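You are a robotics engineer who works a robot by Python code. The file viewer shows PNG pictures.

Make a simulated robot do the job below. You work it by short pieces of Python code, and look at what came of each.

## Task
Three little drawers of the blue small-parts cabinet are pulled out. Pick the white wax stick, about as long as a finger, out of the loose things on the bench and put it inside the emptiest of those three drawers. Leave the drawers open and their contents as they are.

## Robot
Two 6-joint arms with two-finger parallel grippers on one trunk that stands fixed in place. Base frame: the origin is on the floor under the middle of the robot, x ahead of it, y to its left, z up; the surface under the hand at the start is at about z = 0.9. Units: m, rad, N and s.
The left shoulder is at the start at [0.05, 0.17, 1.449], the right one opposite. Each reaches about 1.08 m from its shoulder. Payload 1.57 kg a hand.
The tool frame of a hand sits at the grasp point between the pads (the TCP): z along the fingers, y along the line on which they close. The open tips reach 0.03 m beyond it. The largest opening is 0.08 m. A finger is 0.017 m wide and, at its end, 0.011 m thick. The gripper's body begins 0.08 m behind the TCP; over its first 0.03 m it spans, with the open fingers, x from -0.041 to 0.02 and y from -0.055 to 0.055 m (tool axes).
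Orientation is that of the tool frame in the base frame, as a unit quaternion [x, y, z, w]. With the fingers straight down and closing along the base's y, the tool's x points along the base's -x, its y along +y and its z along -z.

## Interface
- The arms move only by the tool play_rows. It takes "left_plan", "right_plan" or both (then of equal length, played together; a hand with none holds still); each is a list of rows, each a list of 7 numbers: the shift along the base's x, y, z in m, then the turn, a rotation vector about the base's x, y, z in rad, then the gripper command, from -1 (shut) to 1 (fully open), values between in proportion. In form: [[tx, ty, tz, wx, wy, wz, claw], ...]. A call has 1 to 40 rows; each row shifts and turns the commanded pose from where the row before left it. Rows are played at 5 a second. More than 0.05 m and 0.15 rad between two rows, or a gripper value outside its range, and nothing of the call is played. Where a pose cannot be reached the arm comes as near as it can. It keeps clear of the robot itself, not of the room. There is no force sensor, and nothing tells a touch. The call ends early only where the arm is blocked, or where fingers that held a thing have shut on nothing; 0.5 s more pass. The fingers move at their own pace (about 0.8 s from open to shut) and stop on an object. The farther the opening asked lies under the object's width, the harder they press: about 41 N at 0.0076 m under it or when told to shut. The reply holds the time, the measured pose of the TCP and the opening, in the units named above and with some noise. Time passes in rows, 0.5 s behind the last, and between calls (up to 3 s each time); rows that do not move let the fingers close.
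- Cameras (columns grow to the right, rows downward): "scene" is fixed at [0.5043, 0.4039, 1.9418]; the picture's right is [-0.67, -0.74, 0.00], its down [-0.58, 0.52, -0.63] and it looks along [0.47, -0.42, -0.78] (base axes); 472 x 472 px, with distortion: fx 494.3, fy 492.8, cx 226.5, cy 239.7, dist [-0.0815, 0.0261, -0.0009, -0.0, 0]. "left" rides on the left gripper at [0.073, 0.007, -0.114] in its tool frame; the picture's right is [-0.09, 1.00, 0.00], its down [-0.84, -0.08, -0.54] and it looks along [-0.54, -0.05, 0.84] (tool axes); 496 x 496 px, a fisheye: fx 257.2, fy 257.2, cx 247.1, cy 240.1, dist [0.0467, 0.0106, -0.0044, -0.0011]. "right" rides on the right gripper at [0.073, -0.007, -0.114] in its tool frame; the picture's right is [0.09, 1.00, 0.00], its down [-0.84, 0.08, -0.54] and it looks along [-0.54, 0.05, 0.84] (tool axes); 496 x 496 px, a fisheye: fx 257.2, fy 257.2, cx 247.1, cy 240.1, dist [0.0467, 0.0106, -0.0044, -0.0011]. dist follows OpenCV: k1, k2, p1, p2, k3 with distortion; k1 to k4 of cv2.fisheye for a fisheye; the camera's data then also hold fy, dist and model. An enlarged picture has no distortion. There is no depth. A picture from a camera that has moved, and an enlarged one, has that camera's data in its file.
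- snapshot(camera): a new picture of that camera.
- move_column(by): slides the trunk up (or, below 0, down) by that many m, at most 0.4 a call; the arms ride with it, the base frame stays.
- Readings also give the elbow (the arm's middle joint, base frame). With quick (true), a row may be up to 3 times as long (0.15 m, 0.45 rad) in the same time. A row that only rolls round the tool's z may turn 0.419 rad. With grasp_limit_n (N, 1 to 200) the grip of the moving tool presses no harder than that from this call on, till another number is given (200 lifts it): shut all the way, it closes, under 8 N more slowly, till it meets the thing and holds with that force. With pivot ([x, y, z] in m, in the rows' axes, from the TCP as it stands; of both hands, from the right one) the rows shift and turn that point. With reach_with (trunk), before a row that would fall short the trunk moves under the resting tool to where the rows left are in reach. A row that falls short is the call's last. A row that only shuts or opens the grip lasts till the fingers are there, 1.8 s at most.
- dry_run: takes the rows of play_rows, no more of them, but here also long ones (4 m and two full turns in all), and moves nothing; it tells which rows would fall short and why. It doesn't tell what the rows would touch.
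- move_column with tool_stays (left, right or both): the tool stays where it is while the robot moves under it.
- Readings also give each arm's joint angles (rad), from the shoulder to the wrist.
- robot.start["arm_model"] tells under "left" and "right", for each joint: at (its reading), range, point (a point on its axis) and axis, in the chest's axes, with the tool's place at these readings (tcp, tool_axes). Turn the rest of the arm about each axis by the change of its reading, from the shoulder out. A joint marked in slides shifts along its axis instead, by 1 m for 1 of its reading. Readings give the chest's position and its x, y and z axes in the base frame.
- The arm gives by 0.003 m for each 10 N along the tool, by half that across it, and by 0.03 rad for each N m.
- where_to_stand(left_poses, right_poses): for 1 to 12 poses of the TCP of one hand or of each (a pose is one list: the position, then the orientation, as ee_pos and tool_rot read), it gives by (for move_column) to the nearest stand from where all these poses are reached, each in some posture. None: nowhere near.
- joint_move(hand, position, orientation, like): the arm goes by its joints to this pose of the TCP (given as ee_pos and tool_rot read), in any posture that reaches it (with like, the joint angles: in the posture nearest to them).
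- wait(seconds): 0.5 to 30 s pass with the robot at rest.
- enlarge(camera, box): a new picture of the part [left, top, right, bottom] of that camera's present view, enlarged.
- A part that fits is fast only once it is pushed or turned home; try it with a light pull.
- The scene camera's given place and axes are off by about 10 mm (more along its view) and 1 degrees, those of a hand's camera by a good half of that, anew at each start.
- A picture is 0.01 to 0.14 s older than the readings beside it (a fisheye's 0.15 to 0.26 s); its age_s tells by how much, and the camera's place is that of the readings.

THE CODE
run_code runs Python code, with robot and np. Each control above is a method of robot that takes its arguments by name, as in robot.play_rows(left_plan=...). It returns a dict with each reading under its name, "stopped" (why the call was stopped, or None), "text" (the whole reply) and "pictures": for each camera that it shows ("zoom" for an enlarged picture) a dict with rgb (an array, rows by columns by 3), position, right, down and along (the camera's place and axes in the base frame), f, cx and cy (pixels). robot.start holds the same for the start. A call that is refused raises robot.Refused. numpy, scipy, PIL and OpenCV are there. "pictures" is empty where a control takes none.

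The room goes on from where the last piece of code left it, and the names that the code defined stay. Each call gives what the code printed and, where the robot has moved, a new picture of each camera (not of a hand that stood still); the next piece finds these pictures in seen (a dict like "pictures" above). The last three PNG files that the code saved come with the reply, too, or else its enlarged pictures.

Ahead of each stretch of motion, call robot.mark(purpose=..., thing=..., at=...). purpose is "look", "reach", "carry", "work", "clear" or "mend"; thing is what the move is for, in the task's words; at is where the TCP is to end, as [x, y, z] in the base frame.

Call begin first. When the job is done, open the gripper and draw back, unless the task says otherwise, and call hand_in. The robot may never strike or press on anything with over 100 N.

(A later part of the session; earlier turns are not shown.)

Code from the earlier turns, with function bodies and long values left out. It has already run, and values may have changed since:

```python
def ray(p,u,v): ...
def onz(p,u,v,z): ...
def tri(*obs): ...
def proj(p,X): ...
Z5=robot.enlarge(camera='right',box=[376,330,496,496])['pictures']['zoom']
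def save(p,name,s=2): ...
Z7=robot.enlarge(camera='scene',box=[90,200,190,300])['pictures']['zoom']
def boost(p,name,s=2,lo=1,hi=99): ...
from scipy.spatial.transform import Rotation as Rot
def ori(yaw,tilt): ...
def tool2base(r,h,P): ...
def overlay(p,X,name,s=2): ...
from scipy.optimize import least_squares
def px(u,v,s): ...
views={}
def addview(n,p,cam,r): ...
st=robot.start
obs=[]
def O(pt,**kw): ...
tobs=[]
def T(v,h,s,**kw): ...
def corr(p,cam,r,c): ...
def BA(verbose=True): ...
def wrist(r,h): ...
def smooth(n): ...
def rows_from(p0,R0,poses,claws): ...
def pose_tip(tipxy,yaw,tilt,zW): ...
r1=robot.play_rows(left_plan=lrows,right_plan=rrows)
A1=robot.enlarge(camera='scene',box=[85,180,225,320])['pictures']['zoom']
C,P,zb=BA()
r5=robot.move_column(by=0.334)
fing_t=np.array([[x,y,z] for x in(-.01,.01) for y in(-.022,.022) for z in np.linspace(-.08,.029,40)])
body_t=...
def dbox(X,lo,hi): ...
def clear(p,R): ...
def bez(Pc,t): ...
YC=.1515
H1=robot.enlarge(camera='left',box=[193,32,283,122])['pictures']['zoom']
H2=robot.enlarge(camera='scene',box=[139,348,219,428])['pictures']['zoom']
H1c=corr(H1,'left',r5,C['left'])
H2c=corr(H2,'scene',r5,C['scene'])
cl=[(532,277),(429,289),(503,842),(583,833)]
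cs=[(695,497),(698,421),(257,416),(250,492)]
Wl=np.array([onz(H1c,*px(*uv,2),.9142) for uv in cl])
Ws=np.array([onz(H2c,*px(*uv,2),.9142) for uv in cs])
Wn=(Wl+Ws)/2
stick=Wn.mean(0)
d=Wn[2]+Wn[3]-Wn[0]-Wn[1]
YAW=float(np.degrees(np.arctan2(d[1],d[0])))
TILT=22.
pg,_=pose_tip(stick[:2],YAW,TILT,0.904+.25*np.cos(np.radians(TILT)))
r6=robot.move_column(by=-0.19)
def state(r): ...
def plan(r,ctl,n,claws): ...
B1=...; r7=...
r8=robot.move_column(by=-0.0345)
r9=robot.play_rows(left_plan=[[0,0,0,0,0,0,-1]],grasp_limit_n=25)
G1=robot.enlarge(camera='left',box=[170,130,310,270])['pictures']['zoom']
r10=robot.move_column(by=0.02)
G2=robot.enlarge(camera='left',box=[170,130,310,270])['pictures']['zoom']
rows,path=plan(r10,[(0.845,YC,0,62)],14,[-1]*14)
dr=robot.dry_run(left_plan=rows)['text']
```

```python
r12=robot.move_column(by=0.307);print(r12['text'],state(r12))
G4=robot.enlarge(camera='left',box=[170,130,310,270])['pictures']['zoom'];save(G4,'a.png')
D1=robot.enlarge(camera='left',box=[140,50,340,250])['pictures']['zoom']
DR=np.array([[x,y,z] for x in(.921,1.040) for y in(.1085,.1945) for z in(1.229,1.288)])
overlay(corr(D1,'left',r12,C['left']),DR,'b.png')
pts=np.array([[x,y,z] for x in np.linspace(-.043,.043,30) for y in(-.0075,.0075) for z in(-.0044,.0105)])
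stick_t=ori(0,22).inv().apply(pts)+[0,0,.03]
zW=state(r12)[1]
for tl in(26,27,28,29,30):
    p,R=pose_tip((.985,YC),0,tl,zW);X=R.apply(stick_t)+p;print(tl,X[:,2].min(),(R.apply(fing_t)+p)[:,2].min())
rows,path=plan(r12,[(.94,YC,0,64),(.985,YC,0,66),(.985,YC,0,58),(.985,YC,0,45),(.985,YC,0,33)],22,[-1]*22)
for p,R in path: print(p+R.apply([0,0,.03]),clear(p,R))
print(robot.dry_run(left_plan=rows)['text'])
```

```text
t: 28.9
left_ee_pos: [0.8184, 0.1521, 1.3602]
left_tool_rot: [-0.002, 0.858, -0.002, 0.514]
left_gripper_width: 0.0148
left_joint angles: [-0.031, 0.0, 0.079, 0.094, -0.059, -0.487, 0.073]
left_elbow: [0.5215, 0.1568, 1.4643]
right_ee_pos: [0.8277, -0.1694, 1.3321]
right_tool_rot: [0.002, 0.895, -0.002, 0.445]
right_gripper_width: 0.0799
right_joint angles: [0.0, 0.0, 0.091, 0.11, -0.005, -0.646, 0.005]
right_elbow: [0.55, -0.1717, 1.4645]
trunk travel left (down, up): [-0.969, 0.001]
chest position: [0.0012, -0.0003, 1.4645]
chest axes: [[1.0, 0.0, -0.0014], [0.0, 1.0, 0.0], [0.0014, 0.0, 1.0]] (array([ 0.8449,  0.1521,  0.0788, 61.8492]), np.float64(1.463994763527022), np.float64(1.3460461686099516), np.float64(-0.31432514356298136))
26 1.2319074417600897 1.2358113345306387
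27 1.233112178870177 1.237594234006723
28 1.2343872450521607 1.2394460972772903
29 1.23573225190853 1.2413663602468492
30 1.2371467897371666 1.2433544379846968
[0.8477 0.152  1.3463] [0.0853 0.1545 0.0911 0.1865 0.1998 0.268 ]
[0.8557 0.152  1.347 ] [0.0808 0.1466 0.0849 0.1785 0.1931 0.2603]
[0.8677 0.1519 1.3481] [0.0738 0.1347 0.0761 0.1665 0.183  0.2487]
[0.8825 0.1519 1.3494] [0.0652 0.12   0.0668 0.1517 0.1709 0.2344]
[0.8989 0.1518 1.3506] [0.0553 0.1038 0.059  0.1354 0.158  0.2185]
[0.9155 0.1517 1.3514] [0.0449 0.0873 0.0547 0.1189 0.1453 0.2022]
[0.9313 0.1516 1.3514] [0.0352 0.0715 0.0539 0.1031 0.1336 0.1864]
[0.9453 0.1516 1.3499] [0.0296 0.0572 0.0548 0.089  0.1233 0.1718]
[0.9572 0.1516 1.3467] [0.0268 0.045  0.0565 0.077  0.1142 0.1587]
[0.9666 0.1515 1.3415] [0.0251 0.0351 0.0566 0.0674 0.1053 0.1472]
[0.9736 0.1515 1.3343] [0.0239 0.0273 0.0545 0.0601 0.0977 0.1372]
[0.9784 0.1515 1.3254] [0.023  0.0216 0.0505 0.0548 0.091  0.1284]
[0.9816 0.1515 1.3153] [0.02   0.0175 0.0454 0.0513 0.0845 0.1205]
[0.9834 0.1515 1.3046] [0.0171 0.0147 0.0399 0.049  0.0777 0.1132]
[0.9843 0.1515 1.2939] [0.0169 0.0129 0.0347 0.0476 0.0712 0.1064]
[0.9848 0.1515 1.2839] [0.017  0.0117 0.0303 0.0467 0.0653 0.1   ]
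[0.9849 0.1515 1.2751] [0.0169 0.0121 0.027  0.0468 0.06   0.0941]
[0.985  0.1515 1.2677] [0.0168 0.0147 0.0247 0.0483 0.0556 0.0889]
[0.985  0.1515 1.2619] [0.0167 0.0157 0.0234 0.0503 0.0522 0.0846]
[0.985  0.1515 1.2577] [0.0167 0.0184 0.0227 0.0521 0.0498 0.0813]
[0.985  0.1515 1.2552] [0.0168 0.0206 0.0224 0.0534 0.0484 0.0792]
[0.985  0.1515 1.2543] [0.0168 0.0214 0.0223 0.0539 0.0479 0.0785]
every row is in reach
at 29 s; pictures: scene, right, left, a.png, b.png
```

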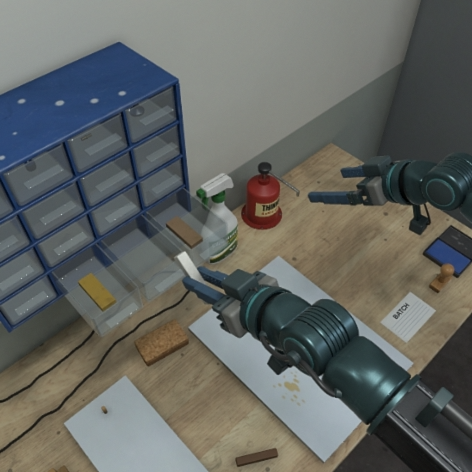

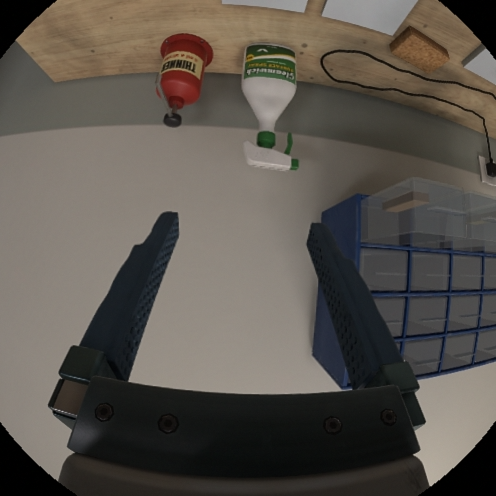

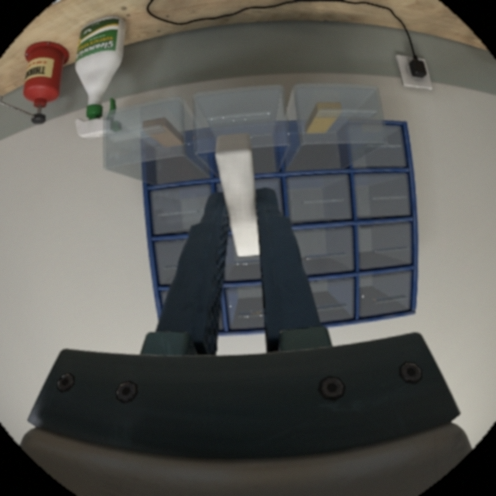

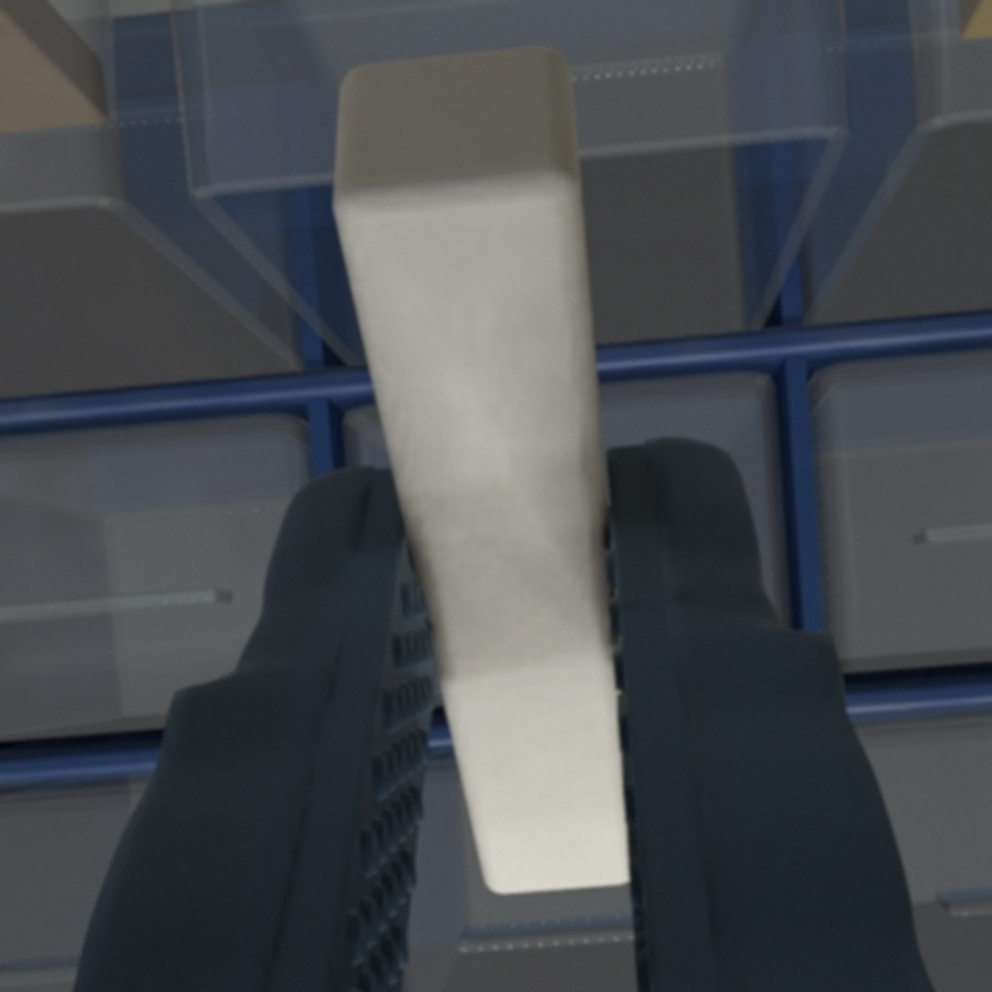

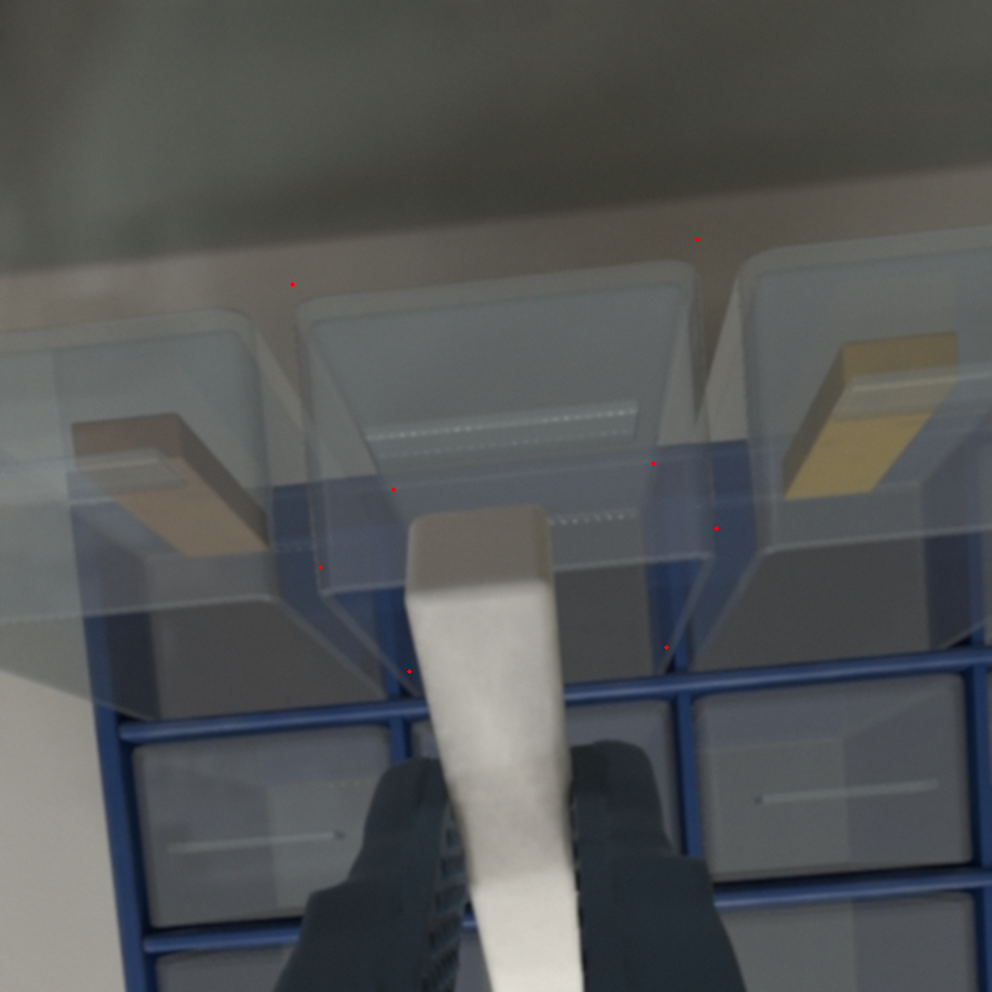

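```python
e=robot.enlarge(camera='left',box=[140,50,340,250]);D2=e['pictures']['zoom'];print(e['text'])
for q in(D1,D2): print({a:b for a,b in q.items() if a!='rgb'})
overlay(corr(D2,'left',r12,C['left']),np.r_[DR,[P[k] for k in('br_nb_lo','br_nb_hi','ye_nb_lo','ye_nb_hi','div1','div2','div3')]],'a.png')
D3=robot.enlarge(camera='right',box=[340,150,496,306])['pictures']['zoom']
overlay(corr(D3,'right',r12,C['right']),np.r_[DR,[P[k] for k in('br_nb_lo','br_nb_hi','div1','div2','div3')]],'b.png')
D4=robot.enlarge(camera='scene',box=[160,235,240,315])['pictures']['zoom']
cs_t=ori(0,22).inv().apply(np.array([[x,y,z] for x in(-.0422,.0422) for y in(-.0075,.0075) for z in(-.0044,.0102)]))+[0,0,.03]
overlay(corr(D4,'scene',r12,C['scene']),tool2base(r12,'left',cs_t),'c.png')
```

```text
1.98 times; it has an f, cx and cy of its own
{'position': array([0.6831, 0.1583, 1.3497]), 'right': array([0.0411, 0.9963, 0.0759]), 'down': array([-0.086 , -0.0721,  0.9936]), 'along': array([ 0.9955, -0.0474,  0.0826]), 'f': 508.6, 'cx': 267.3, 'cy': 474.9, 'age_s': 0.184}
{'position': array([0.6831, 0.1583, 1.3497]), 'right': array([0.0411, 0.9963, 0.0759]), 'down': array([-0.086 , -0.0721,  0.9936]), 'along': array([ 0.9955, -0.0474,  0.0826]), 'f': 508.6, 'cx': 267.3, 'cy': 474.9, 'age_s': 0.184}
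at 29 s; pictures: a.png, b.png, c.png
```

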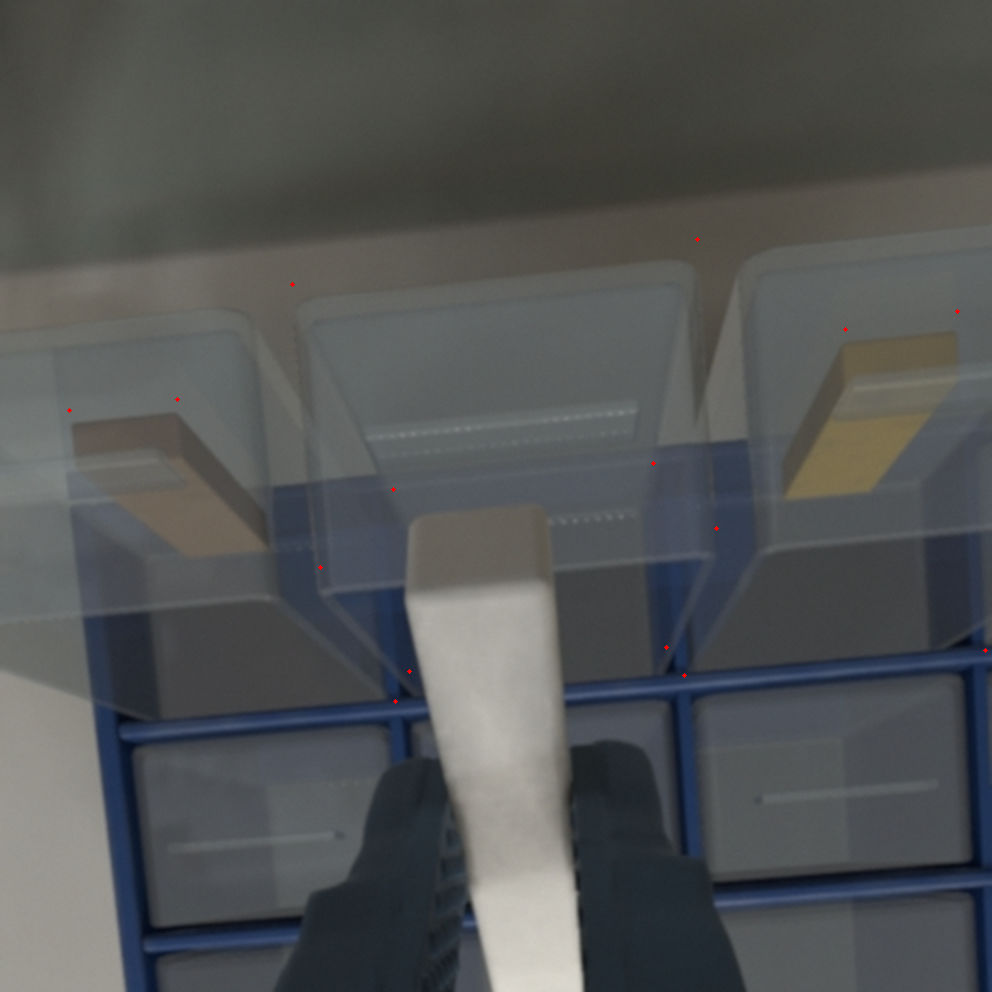

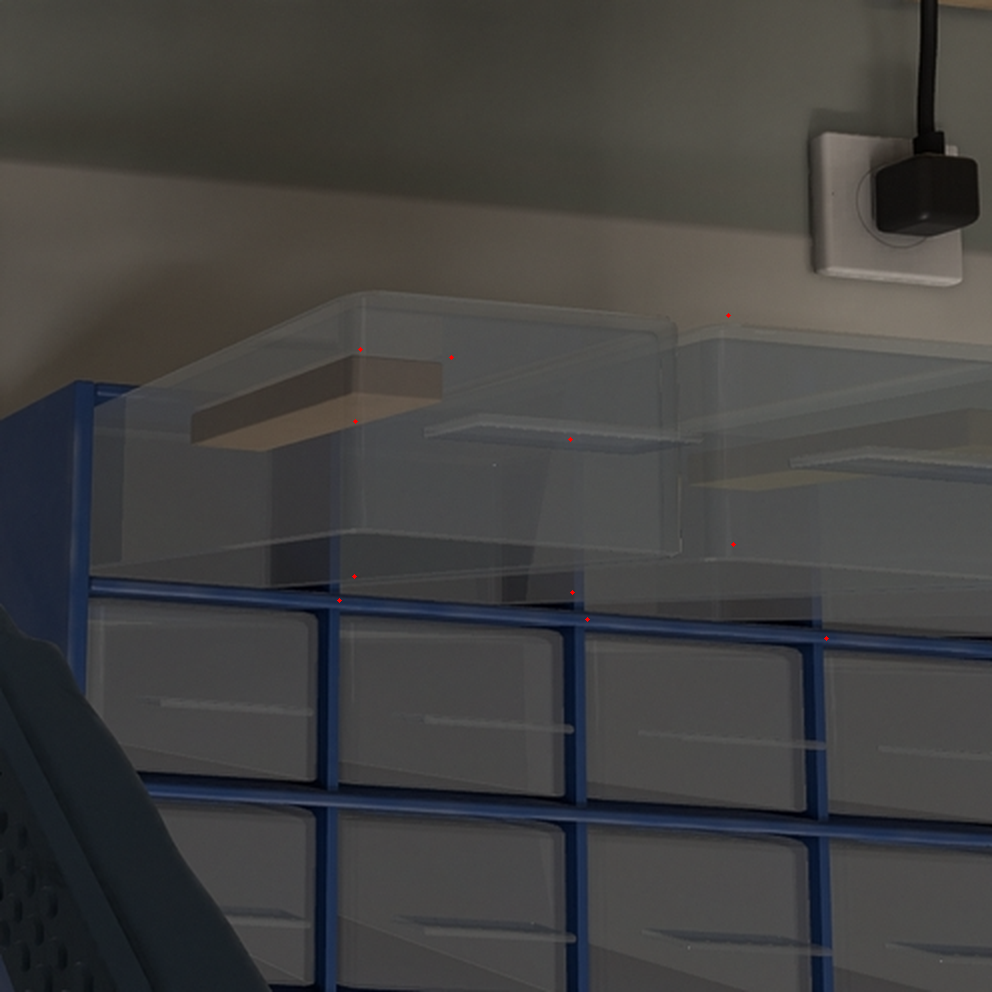

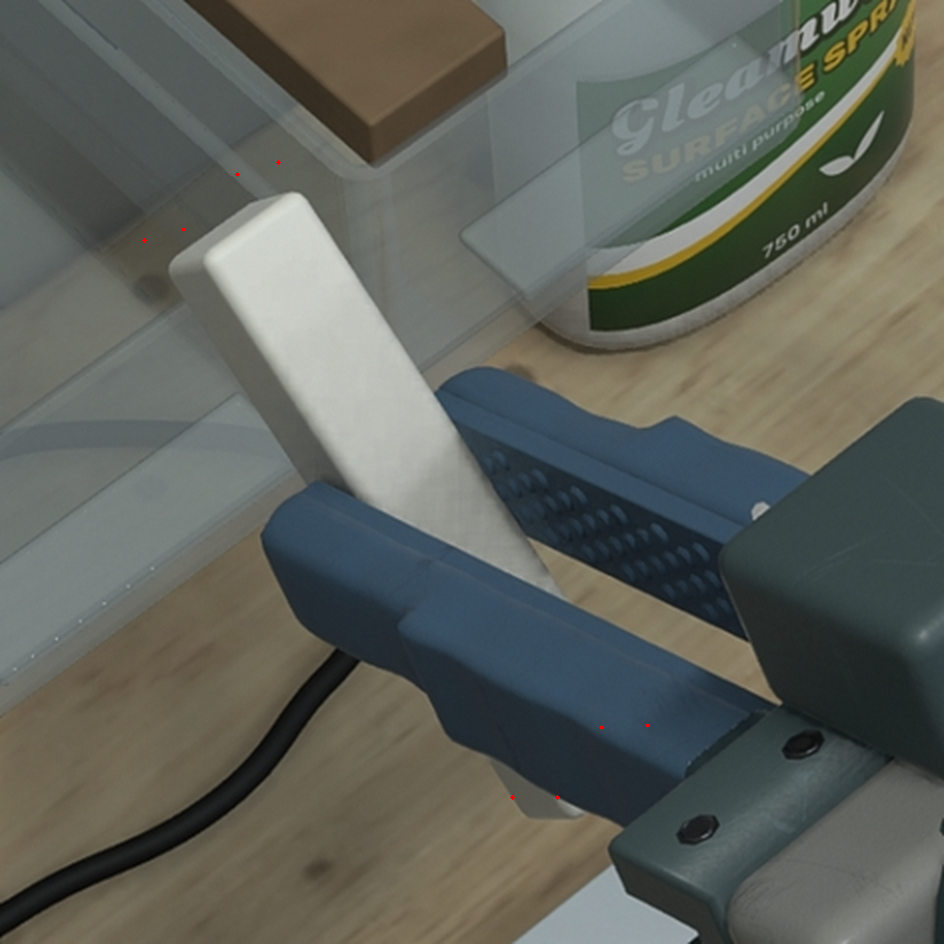

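```python
A1c=corr(A1,'scene',r1,C['scene']);D2c=corr(D2,'left',r12,C['left']);D3c=corr(D3,'right',r12,C['right']);Z5c=corr(Z5,'right',st,C['right']);Z7c=corr(Z7,'scene',st,C['scene'])
print('tab hi',tri((A1c,*px(172,294,2)),(D3c,*px(573,731,2))),tri((A1c,*px(172,294,2)),(Z5c,*px(797,668,2))))
print('open tab hi',tri((A1c,*px(508,757,2)),(D2c,*px(636,408,2))))
for uv in[(135,257),(172,294),(351,181),(315,148)]: print(onz(A1c,*px(*uv,2),1.327))
# refit with the new views, letting each robot reading be off a little
addview('D2',D2,'left',r12);addview('D3',D3,'right',r12);addview('D4',D4,'scene',r12);addview('B1',B1,'left',r7);addview('H2',H2,'scene',r5);addview('G4',G4,'left',r12)
n0=len(obs)
O('br_nb_lo',D2=(73,424,2),D3=(353,355,2));O('br_nb_hi',D2=(178,413,2),D3=(442,363,2))
O('ye_nb_lo',D2=(843,343,2));O('ye_nb_hi',D2=(957,332,2))
O('br_ft_lo',D2=(183,556,2),D3=(192,445,2));O('br_ft_hi',D2=(268,549,2),D3=(265,451,2))
O('mid_lft',D2=(710,556,2));O('mid_lfb',D2=(690,265,2))
O('tab_hi',A1=(172,294,2),D3=(573,731,2),Z5=(797,668,2))
O('otab_hi',A1=(508,757,2),D2=(636,408,2))
for i,(a,b) in enumerate(zip([(509,352),(397,366),(473,775),(548,767)],cs)): O('v%d'%i,B1=(*a,2),H2=(*b,2))
T('D4','left',2,f3=(698,829),f2=(803,745))
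def BA2():
    names=sorted({o[0] for o in obs})
    X0=[tri(*[(corr(*views[o[1]],C[views[o[1]][1]]),*o[2]) for o in obs if o[0]==n])[0] for n in names]
    keys=sorted({(r['t'],c) for p,c,r in views.values() if c!='scene'})
    nk=len(keys)*6
    x0=np.r_[C['scene'],C['left'],C['right'],[.0184,.0333,.0183,-.087,.008,.0295,0.9],np.zeros(nk),np.ravel(X0)]
    def res(x):
        Cc=dict(zip(('scene','left','right'),x[:18].reshape(3,6)))
        xs,y1,y2,zs,tx,tz,zb=x[18:25];E=dict(zip(keys,x[25:25+nk].reshape(-1,6)));Pp=dict(zip(names,x[25+nk:].reshape(-1,3)))
        V={}
        for n,(p,c,r) in views.items():
            q=corr(p,c,r,Cc[c])
            if c!='scene':
                e=E[(r['t'],c)];dR=Rot.from_rotvec(e[3:]);o=np.array(r[c+'_ee_pos'])
                q['position']=o+e[:3]+dR.apply(q['position']-o)
                for a in('right','down','along'): q[a]=dR.apply(q[a])
            V[n]=q
        out=[]
        for pt,v,uv,sg in obs: out+=list((proj(V[v],Pp[pt])[0]-uv)/sg)
        for k,v,h,uv,sg in tobs:
            r=views[v][2];w=r[h+'_gripper_width']/2
            F={'s0':(xs,-y1,zs),'s1':(xs,-y2,zs),'s2':(xs,y2,zs),'s3':(xs,y1,zs),'f2':(-xs,y2,zs),'f3':(-xs,y1,zs),'t0':(tx,-w,tz),'t1':(-tx,-w,tz),'t2':(tx,w,tz),'t3':(-tx,w,tz)}
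            e=E[(r['t'],h)];o=np.array(r[h+'_ee_pos'])
            X=o+e[:3]+Rot.from_rotvec(e[3:]).apply(tool2base(r,h,np.array(F[k]))-o)
            out+=list((proj(V[v],X)[0]-uv)/sg)
        out+=list(Cc['scene']/np.r_[[.01]*3,[.015]*3])
        for h in('left','right'): out+=list(Cc[h]/np.r_[[.007]*3,[.009]*3])
        for e in E.values(): out+=list(e/np.r_[[.001]*3,[.004]*3])
        out+=[(tx-.0085)/.0005,(tz-.03)/.0007]
        out+=[(Pp[n][2]-zb)/.0005 for n in names if n[0]=='k']
        out+=[(Pp[n][2]-zb-.014)/.0005 for n in names if n[0] in 'vw']
        return np.array(out)
    s=least_squares(res,x0,loss='soft_l1',x_scale=0.01,max_nfev=30);x=s.x
    print(x[:18].reshape(3,6),x[18:25],np.sqrt(np.mean(s.fun**2)))
    for k,e in zip(keys,x[25:25+nk].reshape(-1,6)): print(k,e)
    Pp=dict(zip(names,x[25+nk:].reshape(-1,3)))
    for n in names:
        if Pp[n][2]>1: print(n,Pp[n])
    return dict(zip(('scene','left','right'),x[:18].reshape(3,6))),Pp
C2,P2=BA2()
```

```text
tab hi (array([1.0226, 0.1779, 1.3383]), [np.float64(0.002090270076070569), np.float64(0.002090270076070288)]) (array([1.0226, 0.1784, 1.3361]), [np.float64(0.00031468083656871644), np.float64(0.00031468083656853023)])
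open tab hi (array([0.9012, 0.1789, 1.2692]), [np.float64(0.001475988500680586), np.float64(0.0014759885006806416)])
[1.0465 0.1752 1.327 ]
[1.03   0.1754 1.327 ]
[1.0303 0.1207 1.327 ]
[1.046  0.1205 1.327 ]
[[-0.0008 -0.0107 -0.0007  0.0083 -0.0098 -0.0145]
 [-0.0119  0.0008  0.0072 -0.0036 -0.0002  0.006 ]
 [ 0.0054 -0.0006  0.0092 -0.0084 -0.0003  0.0017]] [ 0.0187  0.0333  0.0183 -0.0875  0.0079  0.0289  0.9004] 0.6277630614012807
(0.0, 'left') [ 0.0001  0.0004  0.0001  0.0019 -0.0025  0.0009]
(0.0, 'right') [-0.     -0.0002  0.0003  0.0017  0.0008 -0.0017]
(3.5, 'left') [ 0.0004  0.      0.0003 -0.0016  0.0003 -0.0024]
(3.5, 'right') [-0.0001  0.      0.0001  0.0019 -0.0004  0.0002]
(17.9, 'left') [ 0.0003 -0.0005  0.0006  0.0005 -0.001  -0.0008]
(28.9, 'left') [-0.0005 -0.0004 -0.0027 -0.0003  0.0026  0.0054]
(28.9, 'right') [-0.0002  0.0007 -0.0004 -0.0026  0.0052  0.0026]
br_ft_hi [1.0312 0.0682 1.2441]
br_ft_lo [1.0311 0.0403 1.244 ]
br_nb_hi [0.9585 0.0682 1.2326]
br_nb_lo [0.9585 0.0409 1.2326]
div1 [1.0409 0.1027 1.2986]
div2 [1.0402 0.1997 1.2992]
div3 [1.0415 0.2981 1.2997]
mid_lfb [0.9222 0.1933 1.2301]
mid_lft [0.9237 0.1936 1.2898]
otab_hi [0.9049 0.1782 1.2653]
tab_hi [1.0233 0.1784 1.3377]
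ye_nb_hi [0.9588 0.2625 1.2324]
ye_nb_lo [0.9589 0.2349 1.2322]
at 29 s; pictures: none, as the robot has not moved
```

```python
xs_=np.linspace(-.0425,.0425,40);zs_=np.linspace(-.0044,.0102,8)
pts=np.array([[x,0,z] for x in xs_ for z in(zs_[0],zs_[-1])]+[[x,0,z] for x in(xs_[0],xs_[-1]) for z in zs_])
stick_t=ori(0,22).inv().apply(pts)+[0,0,.03]
def clear(p,R):
    out=[]
    for Q in(stick_t,fing_t,body_t):
        X=R.apply(Q)+p+[0,0,-.002]
        out+=[min(dbox(X,(.921,1.227),(.925,1.290)),dbox(X,(.902,1.262),(.922,1.27))),min(dbox(X,(1.040,1.29),(1.2,1.52)),dbox(X,(1.0225,1.334),(1.05,1.339)),dbox(X,(1.0225,1.403),(1.05,1.41)))]
    return np.array(out)
tls=np.arange(62,25,-2);best=[]
for tl in tls:
    xx=np.arange(.955,1.0,.0005);c=[clear(*pose_tip((x,YC),0,tl,zW)).min() for x in xx];i=int(np.argmax(c));best.append(xx[i]);print(tl,round(xx[i],4),round(c[i],4))
# where does the stick sit in the hand?
G4c=corr(G4,'left',r12,C2['left'])
print(proj(G4c,tool2base(r12,'left',cs_t))*2)
```

```text
62 0.974 0.0306
60 0.973 0.0245
58 0.9715 0.0183
56 0.9715 0.0137
54 0.973 0.0111
52 0.976 0.0107
50 0.979 0.0113
48 0.9815 0.0136
46 0.9835 0.0155
44 0.9835 0.0153
42 0.9835 0.0151
40 0.9845 0.0159
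38 0.9855 0.0168
36 0.9865 0.0178
34 0.989 0.0201
32 0.9925 0.0238
30 0.9975 0.0286
28 1.0 0.0317
26 1.0 0.0319
[[356.6293  65.2822]
 [351.0862 195.0293]
 [572.1354  42.301 ]
 [583.3203 171.1531]
 [495.8061 769.0808]
 [498.9932 881.7037]
 [631.636  757.4766]
 [641.283  870.0216]]
at 29 s; pictures: none, as the robot has not moved
```

```python
rows,path=plan(r12,[(.93,YC,0,63),(.970,YC,0,63.5),(.9715,YC,0,57)],14,[-1]*14)
print(np.array([clear(p,R).min() for p,R in path]))
dr=robot.dry_run(left_plan=rows)['text'];print(dr)
if 'every row' in dr and min(clear(p,R).min() for p,R in path)>.013:
    r13=robot.play_rows(left_plan=rows);print(r13['text'],state(r13))
    E1=robot.enlarge(camera='left',box=[120,30,370,280])['pictures']['zoom']
    KP=np.array([P2[k] for k in('br_nb_lo','br_nb_hi','ye_nb_lo','ye_nb_hi','div1','div2','div3','mid_lft','tab_hi','otab_hi')])
    overlay(corr(E1,'left',r13,C2['left']),KP,'a.png')
    E2=robot.enlarge(camera='right',box=[386,180,496,290])['pictures']['zoom']
    overlay(corr(E2,'right',r13,C2['right']),np.r_[KP,tool2base(r13,'left',cs_t)],'b.png')
    E3=robot.enlarge(camera='scene',box=[95,190,195,290])['pictures']['zoom']
    overlay(corr(E3,'scene',r13,C2['scene']),np.r_[KP,tool2base(r13,'left',cs_t)],'c.png')
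```

```text
[0.0837 0.0777 0.0689 0.0584 0.0471 0.0362 0.0272 0.0233 0.0214 0.0204
 0.0193 0.0179 0.0164 0.0156]
every row is in reach
t: 31.9
left_ee_pos: [0.9459, 0.1509, 1.3421]
left_tool_rot: [0.0, 0.878, 0.002, 0.478]
left_gripper_width: 0.0148
left_joint angles: [-0.028, 0.0, 0.148, 0.162, -0.049, -0.574, 0.056]
left_elbow: [0.6605, 0.1516, 1.4658]
right_ee_pos: [0.8277, -0.1694, 1.3317]
right_tool_rot: [0.002, 0.895, -0.002, 0.446]
right_gripper_width: 0.0799
right_joint angles: [0.0, 0.0, 0.091, 0.11, -0.005, -0.646, 0.005]
right_elbow: [0.5515, -0.1694, 1.4644]
left joints allow a turn about the tool's z of: [2.967, -2.967]
trunk travel left (down, up): [-0.969, 0.001]
chest position: [0.0015, -0.0003, 1.4641]
chest axes: [[1.0, 0.0, -0.0016], [0.0, 1.0, 0.0], [0.0016, 0.0, 1.0]] (array([ 0.9711,  0.151 ,  0.1096, 57.1299]), np.float64(1.4615021045216396), np.float64(1.3258178948379582), np.float64(0.20134963939761094))
at 32 s; pictures: scene, left, a.png, b.png, c.png
```

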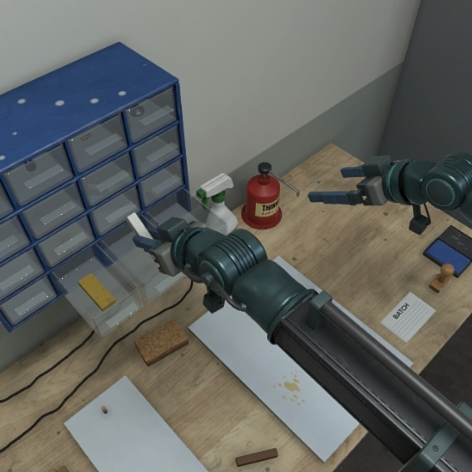

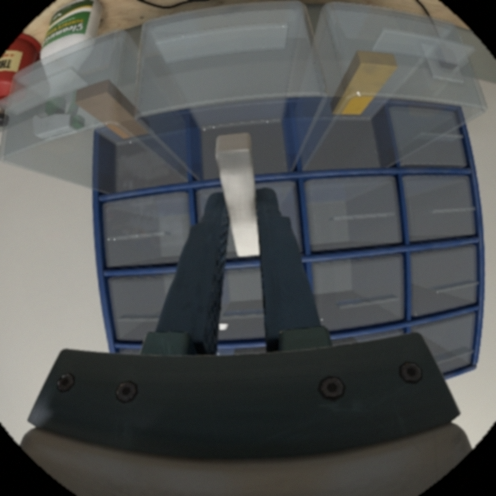

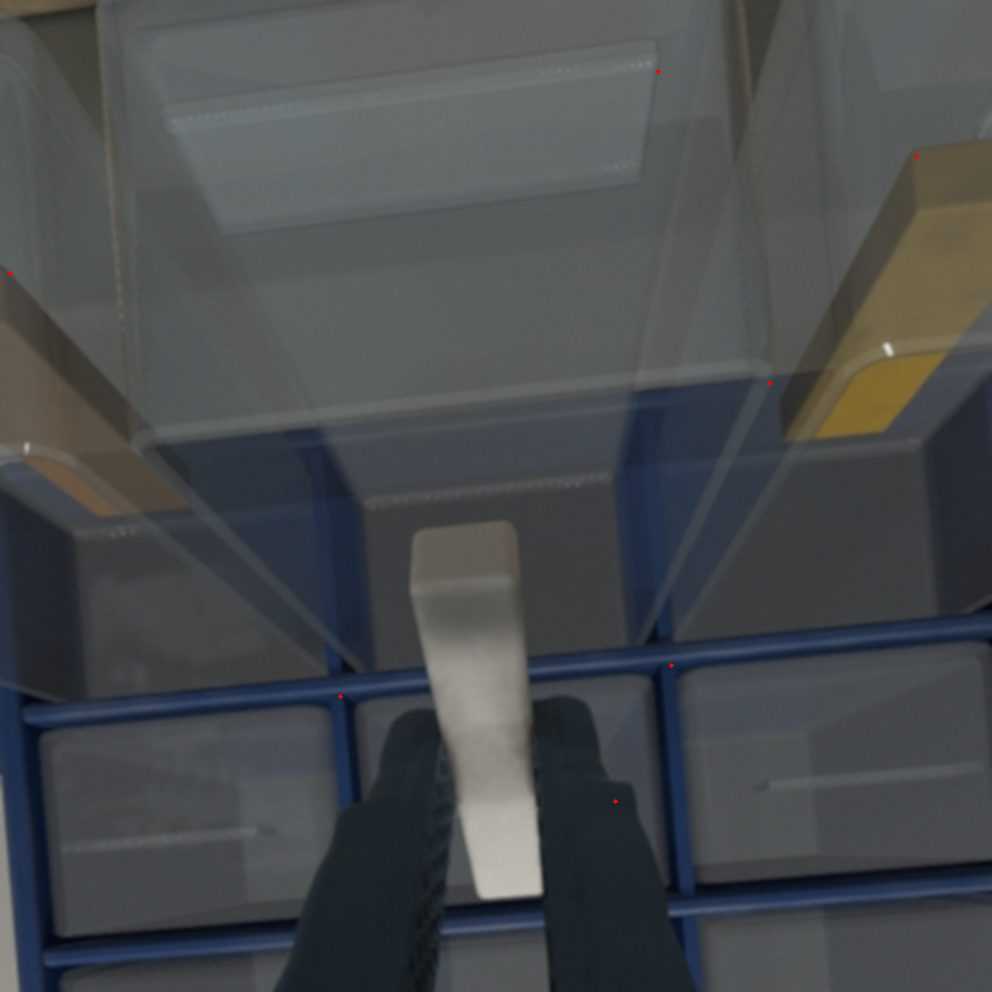

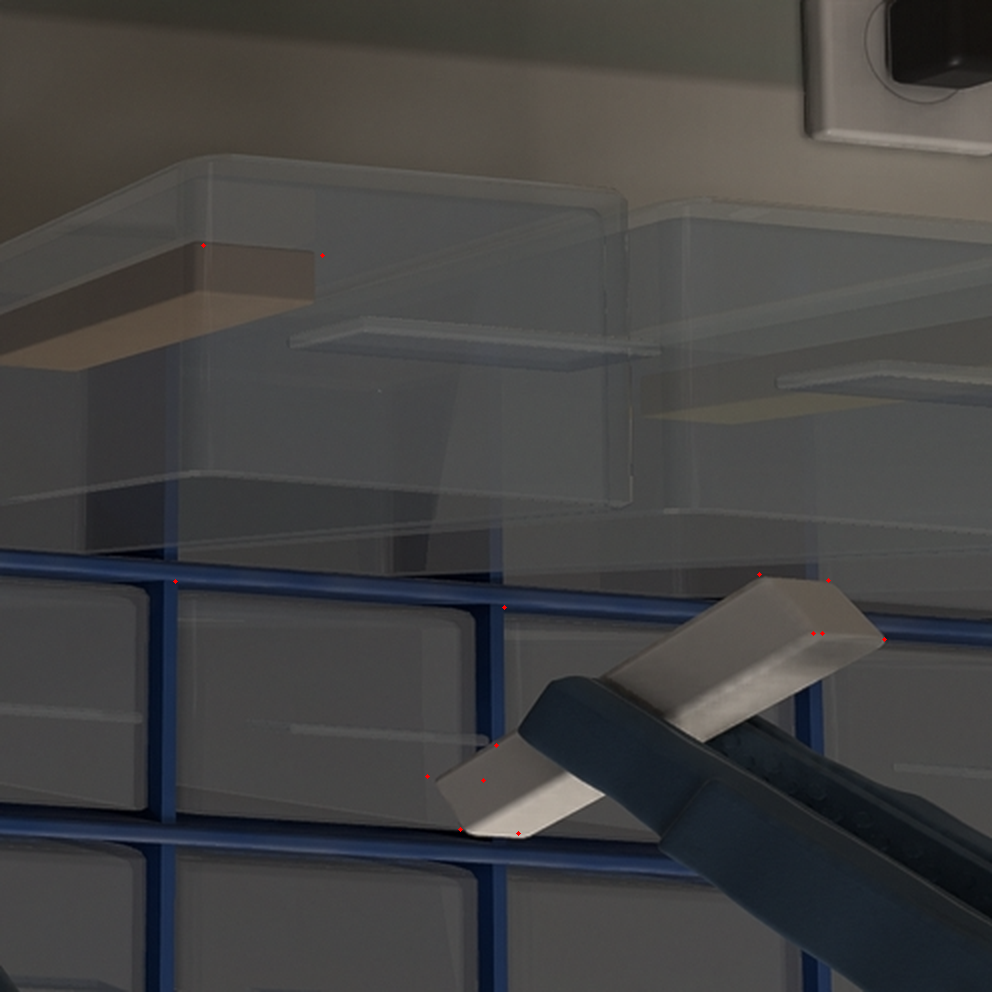

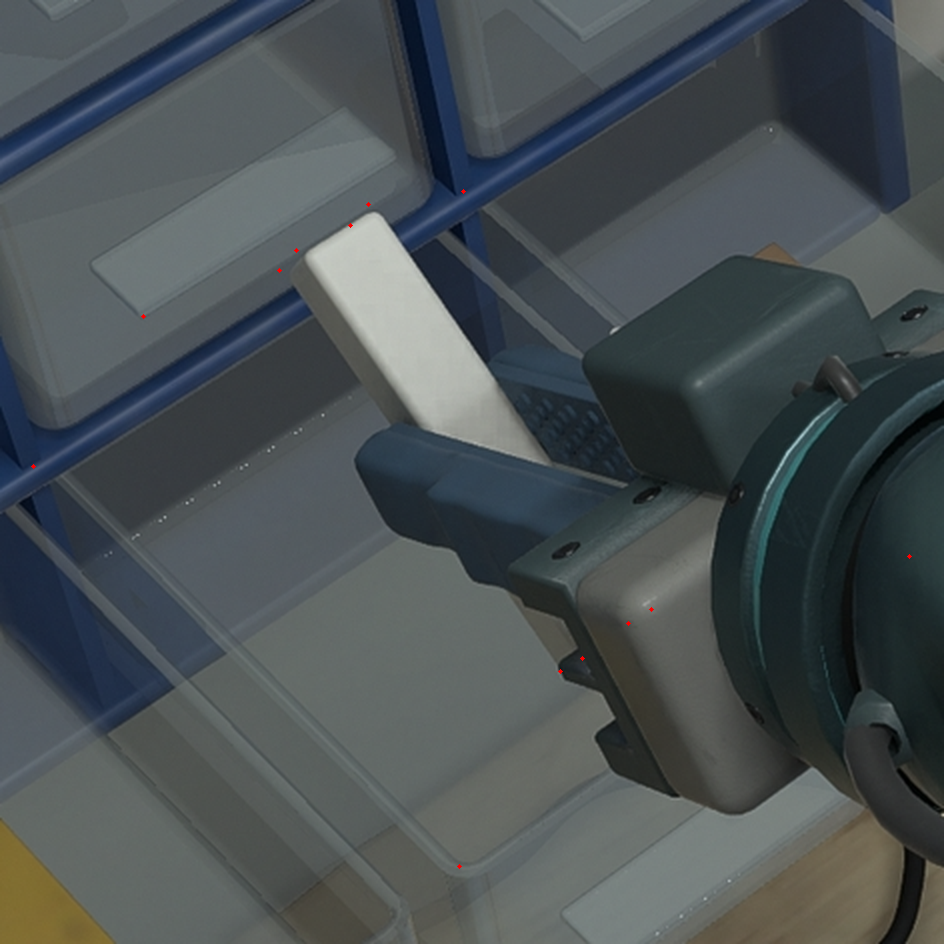

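```python
from scipy.interpolate import PchipInterpolator
s0,zW,_,_=state(r13)
fx=PchipInterpolator([29,36,42,48,52,55,s0[3]],[.988,.987,.9855,.982,.977,.973,s0[0]])
path=[]
for t in smooth(18):
    tl=s0[3]+(29-s0[3])*t;path.append(pose_tip((float(fx(tl)),s0[1]),s0[2],tl,zW))
R0=ori(s0[2],s0[3]);p0=pose_tip(s0[:2],s0[2],s0[3],zW)[0]
rows=rows_from(p0,R0,path,[-1]*18)
cc=np.array([clear(p+[0,0,.002],R).min() for p,R in path]);print(cc)
dr=robot.dry_run(left_plan=rows)['text'];print(dr)
if 'every row' in dr and cc.min()>.009:
    r14=robot.play_rows(left_plan=rows);print(r14['text'],state(r14));print(tool2base(r14,'left',cs_t))
    E1=robot.enlarge(camera='left',box=[120,80,370,330])['pictures']['zoom']
    overlay(corr(E1,'left',r14,C2['left']),np.r_[KP,tool2base(r14,'left',cs_t)],'a.png')
    E2=robot.enlarge(camera='right',box=[396,160,496,260])['pictures']['zoom']
    overlay(corr(E2,'right',r14,C2['right']),np.r_[KP,tool2base(r14,'left',cs_t)],'b.png')
    E3=robot.enlarge(camera='scene',box=[95,200,195,300])['pictures']['zoom']
    overlay(corr(E3,'scene',r14,C2['scene']),np.r_[KP,tool2base(r14,'left',cs_t)],'c.png')
```

```text
[0.0153 0.0135 0.0115 0.0095 0.0103 0.0109 0.0145 0.0154 0.0137 0.0145
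 0.0157 0.0173 0.0186 0.0189 0.0192 0.0194 0.0195 0.0196]
every row is in reach
t: 36.4
left_ee_pos: [0.9738, 0.1512, 1.2697]
left_tool_rot: [-0.001, 0.968, -0.001, 0.252]
left_gripper_width: 0.0148
left_joint angles: [-0.023, 0.0, 0.201, 0.215, -0.012, -1.061, 0.028]
left_elbow: [0.7651, 0.1546, 1.463]
right_ee_pos: [0.8277, -0.1694, 1.3316]
right_tool_rot: [0.002, 0.895, -0.002, 0.446]
right_gripper_width: 0.0799
right_joint angles: [0.0, 0.0, 0.091, 0.11, -0.005, -0.644, 0.005]
right_elbow: [0.5515, -0.1694, 1.4644]
left joints allow a turn about the tool's z of: [2.967, -2.967]
trunk travel left (down, up): [-0.969, 0.001]
chest position: [0.0028, 0.0003, 1.4642]
chest axes: [[1.0, 0.0, -0.0017], [0.0, 1.0, 0.0], [0.0017, 0.0, 1.0]] (array([ 0.9884,  0.1512,  0.082 , 29.1841]), np.float64(1.4617726015211938), np.float64(1.2435082816107463), np.float64(-0.13972778485995785))
[[0.9471 0.1436 1.2339]
 [0.9453 0.1436 1.2484]
 [0.9471 0.1586 1.2338]
 [0.9453 0.1586 1.2483]
 [1.0309 0.1437 1.2444]
 [1.029  0.1438 1.2589]
 [1.0308 0.1587 1.2444]
 [1.029  0.1588 1.2589]]
at 36 s; pictures: scene, left, a.png, b.png, c.png
```

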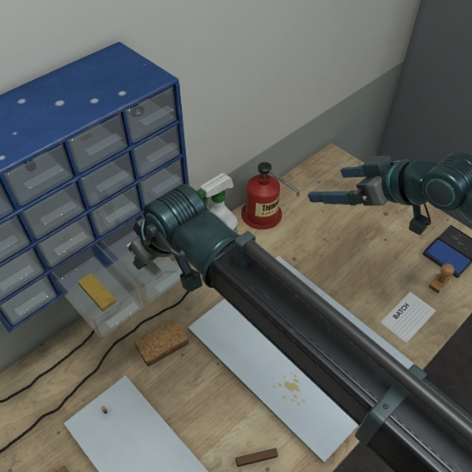

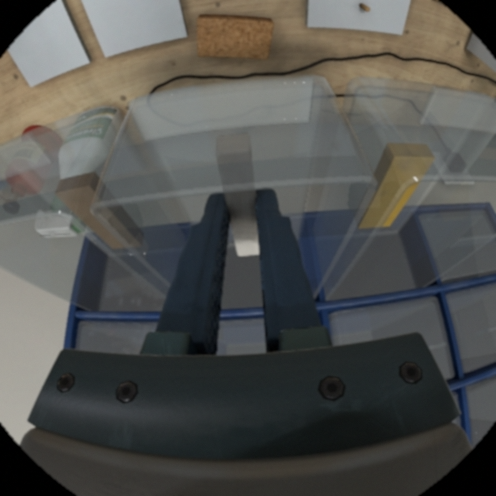

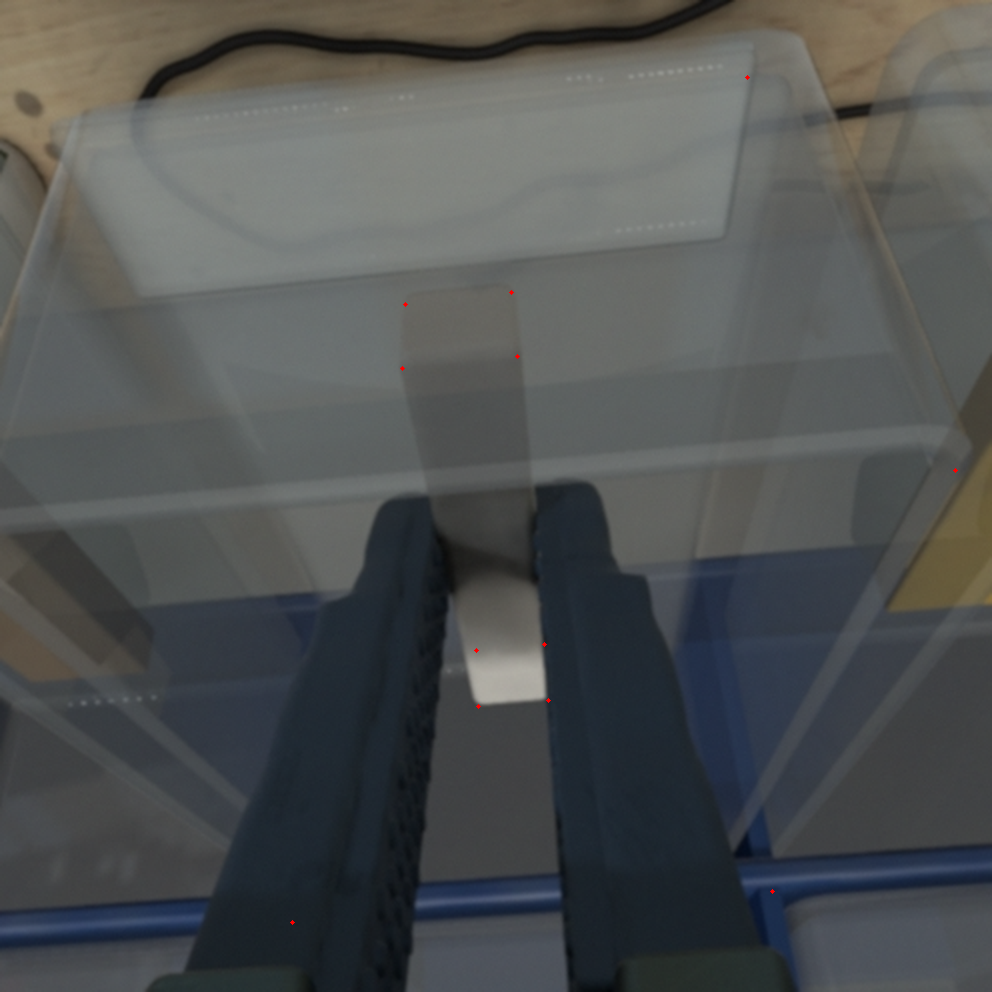

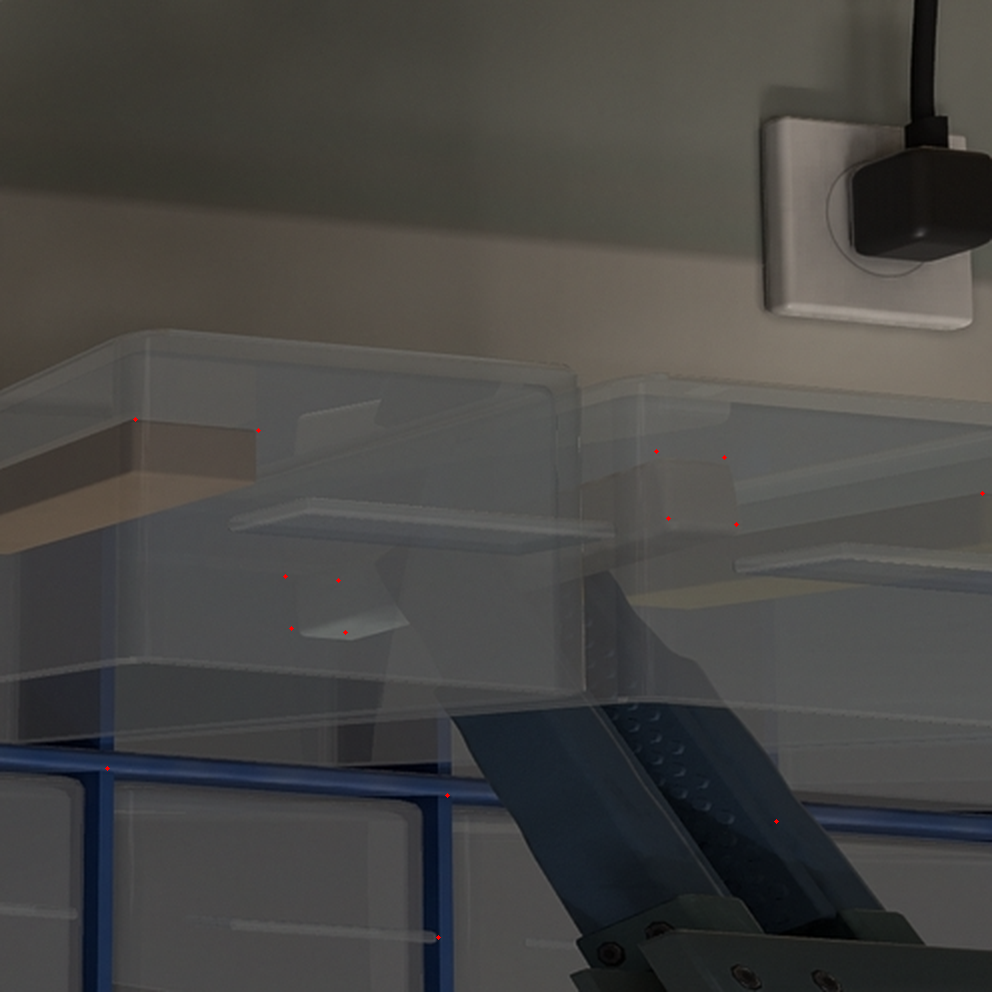

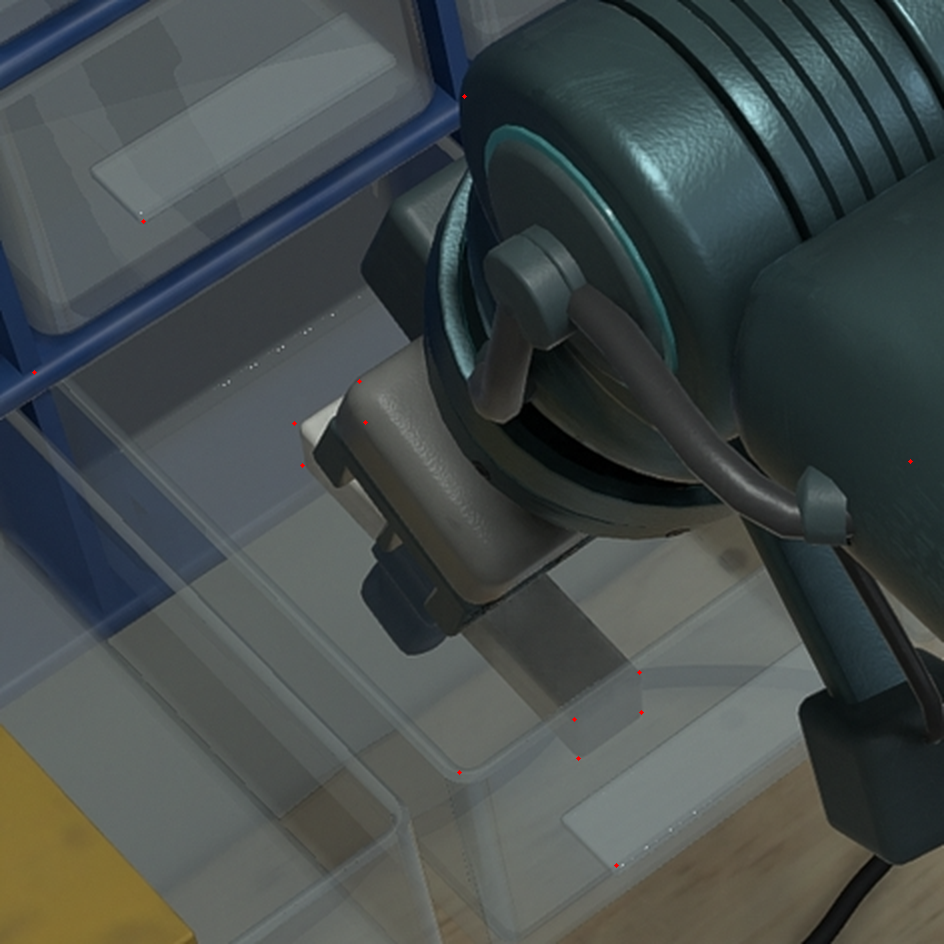

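```python
s0,zW,_,_=state(r14)
path=[pose_tip(s0[:2],s0[2],s0[3]-2.2*t,zW) for t in smooth(3)]
rows=rows_from(*pose_tip(s0[:2],s0[2],s0[3],zW),path,[-1]*3)
r15=robot.play_rows(left_plan=rows);print(state(r15),r15['stopped'],r15['left_gripper_width'])
s0,zW,_,_=state(r15)
ctl=[s0,(s0[0]+.004,s0[1],0,48),(s0[0]+.01,s0[1],0,62),(.95,s0[1],0,58),(.85,s0[1],0,57)]
path=[];claws=[]
for t in smooth(18):
    x,y,yw,tl=bez(ctl,t);p,R=pose_tip((x,y),yw,tl,zW);path.append((p,R))
    low=(R.apply(fing_t)+p)[:,2].min();claws.append(-.25 if low<1.305 else min(1,claws[-1]+.3))
cc=np.array([clear(p,R)[2:].min() for p,R in path]);print(cc,claws)
rows=[[0,0,0,0,0,0,-.25]]+rows_from(*pose_tip(s0[:2],s0[2],s0[3],zW),path,claws)
dr=robot.dry_run(left_plan=rows)['text'];print(dr)
if 'every row' in dr and cc.min()>.012 and r15['stopped'] is None:
    robot.mark(purpose='clear',thing='white wax stick',at=[float(v) for v in path[-1][0]])
    r16=robot.play_rows(left_plan=rows);print(r16['text'],state(r16))
    F1=robot.enlarge(camera='scene',box=[40,170,220,350])['pictures']['zoom'];save(F1,'a.png')
    F2=robot.enlarge(camera='left',box=[110,40,390,320])['pictures']['zoom'];save(F2,'b.png')
    F3=robot.enlarge(camera='right',box=[366,150,496,280])['pictures']['zoom'];boost(F3,'c.png')
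```

```text
(array([ 0.9889,  0.152 ,  0.1381, 26.9338]), np.float64(1.4623367405246648), np.float64(1.2394540808375456), np.float64(0.08471137896662409)) None 0.0148
[0.023  0.0228 0.0231 0.0247 0.0277 0.0319 0.0363 0.0384 0.0409 0.0391
 0.0341 0.0297 0.032  0.0426 0.0564 0.0649 0.0718 0.0745] [-0.25, -0.25, -0.25, -0.25, -0.25, -0.25, -0.25, -0.25, 0.04999999999999999, 0.35, 0.6499999999999999, 0.95, 1, 1, 1, 1, 1, 1]
every row is in reach
t: 42.1
left_ee_pos: [0.8253, 0.1508, 1.3427]
left_tool_rot: [-0.002, 0.879, 0.001, 0.478]
left_gripper_width: 0.0782
left_joint angles: [-0.033, 0.0, 0.087, 0.101, -0.056, -0.576, 0.066]
left_elbow: [0.5389, 0.1532, 1.4648]
right_ee_pos: [0.8278, -0.1694, 1.3318]
right_tool_rot: [0.002, 0.895, -0.002, 0.446]
right_gripper_width: 0.0799
right_joint angles: [0.0, 0.0, 0.091, 0.11, -0.005, -0.646, 0.005]
right_elbow: [0.5515, -0.1694, 1.4644]
left joints allow a turn about the tool's z of: [2.967, -2.967]
trunk travel left (down, up): [-0.969, 0.001]
chest position: [0.0023, 0.0002, 1.4642]
chest axes: [[1.0, 0.0, -0.0015], [0.0, 1.0, 0.0], [0.0015, 0.0, 1.0]] (array([ 0.8505,  0.1509,  0.2559, 57.0747]), np.float64(1.4622800745157971), np.float64(1.3263936262023912), np.float64(-0.00881359072229635))
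at 42 s; pictures: scene, left, a.png, b.png, c.png
```

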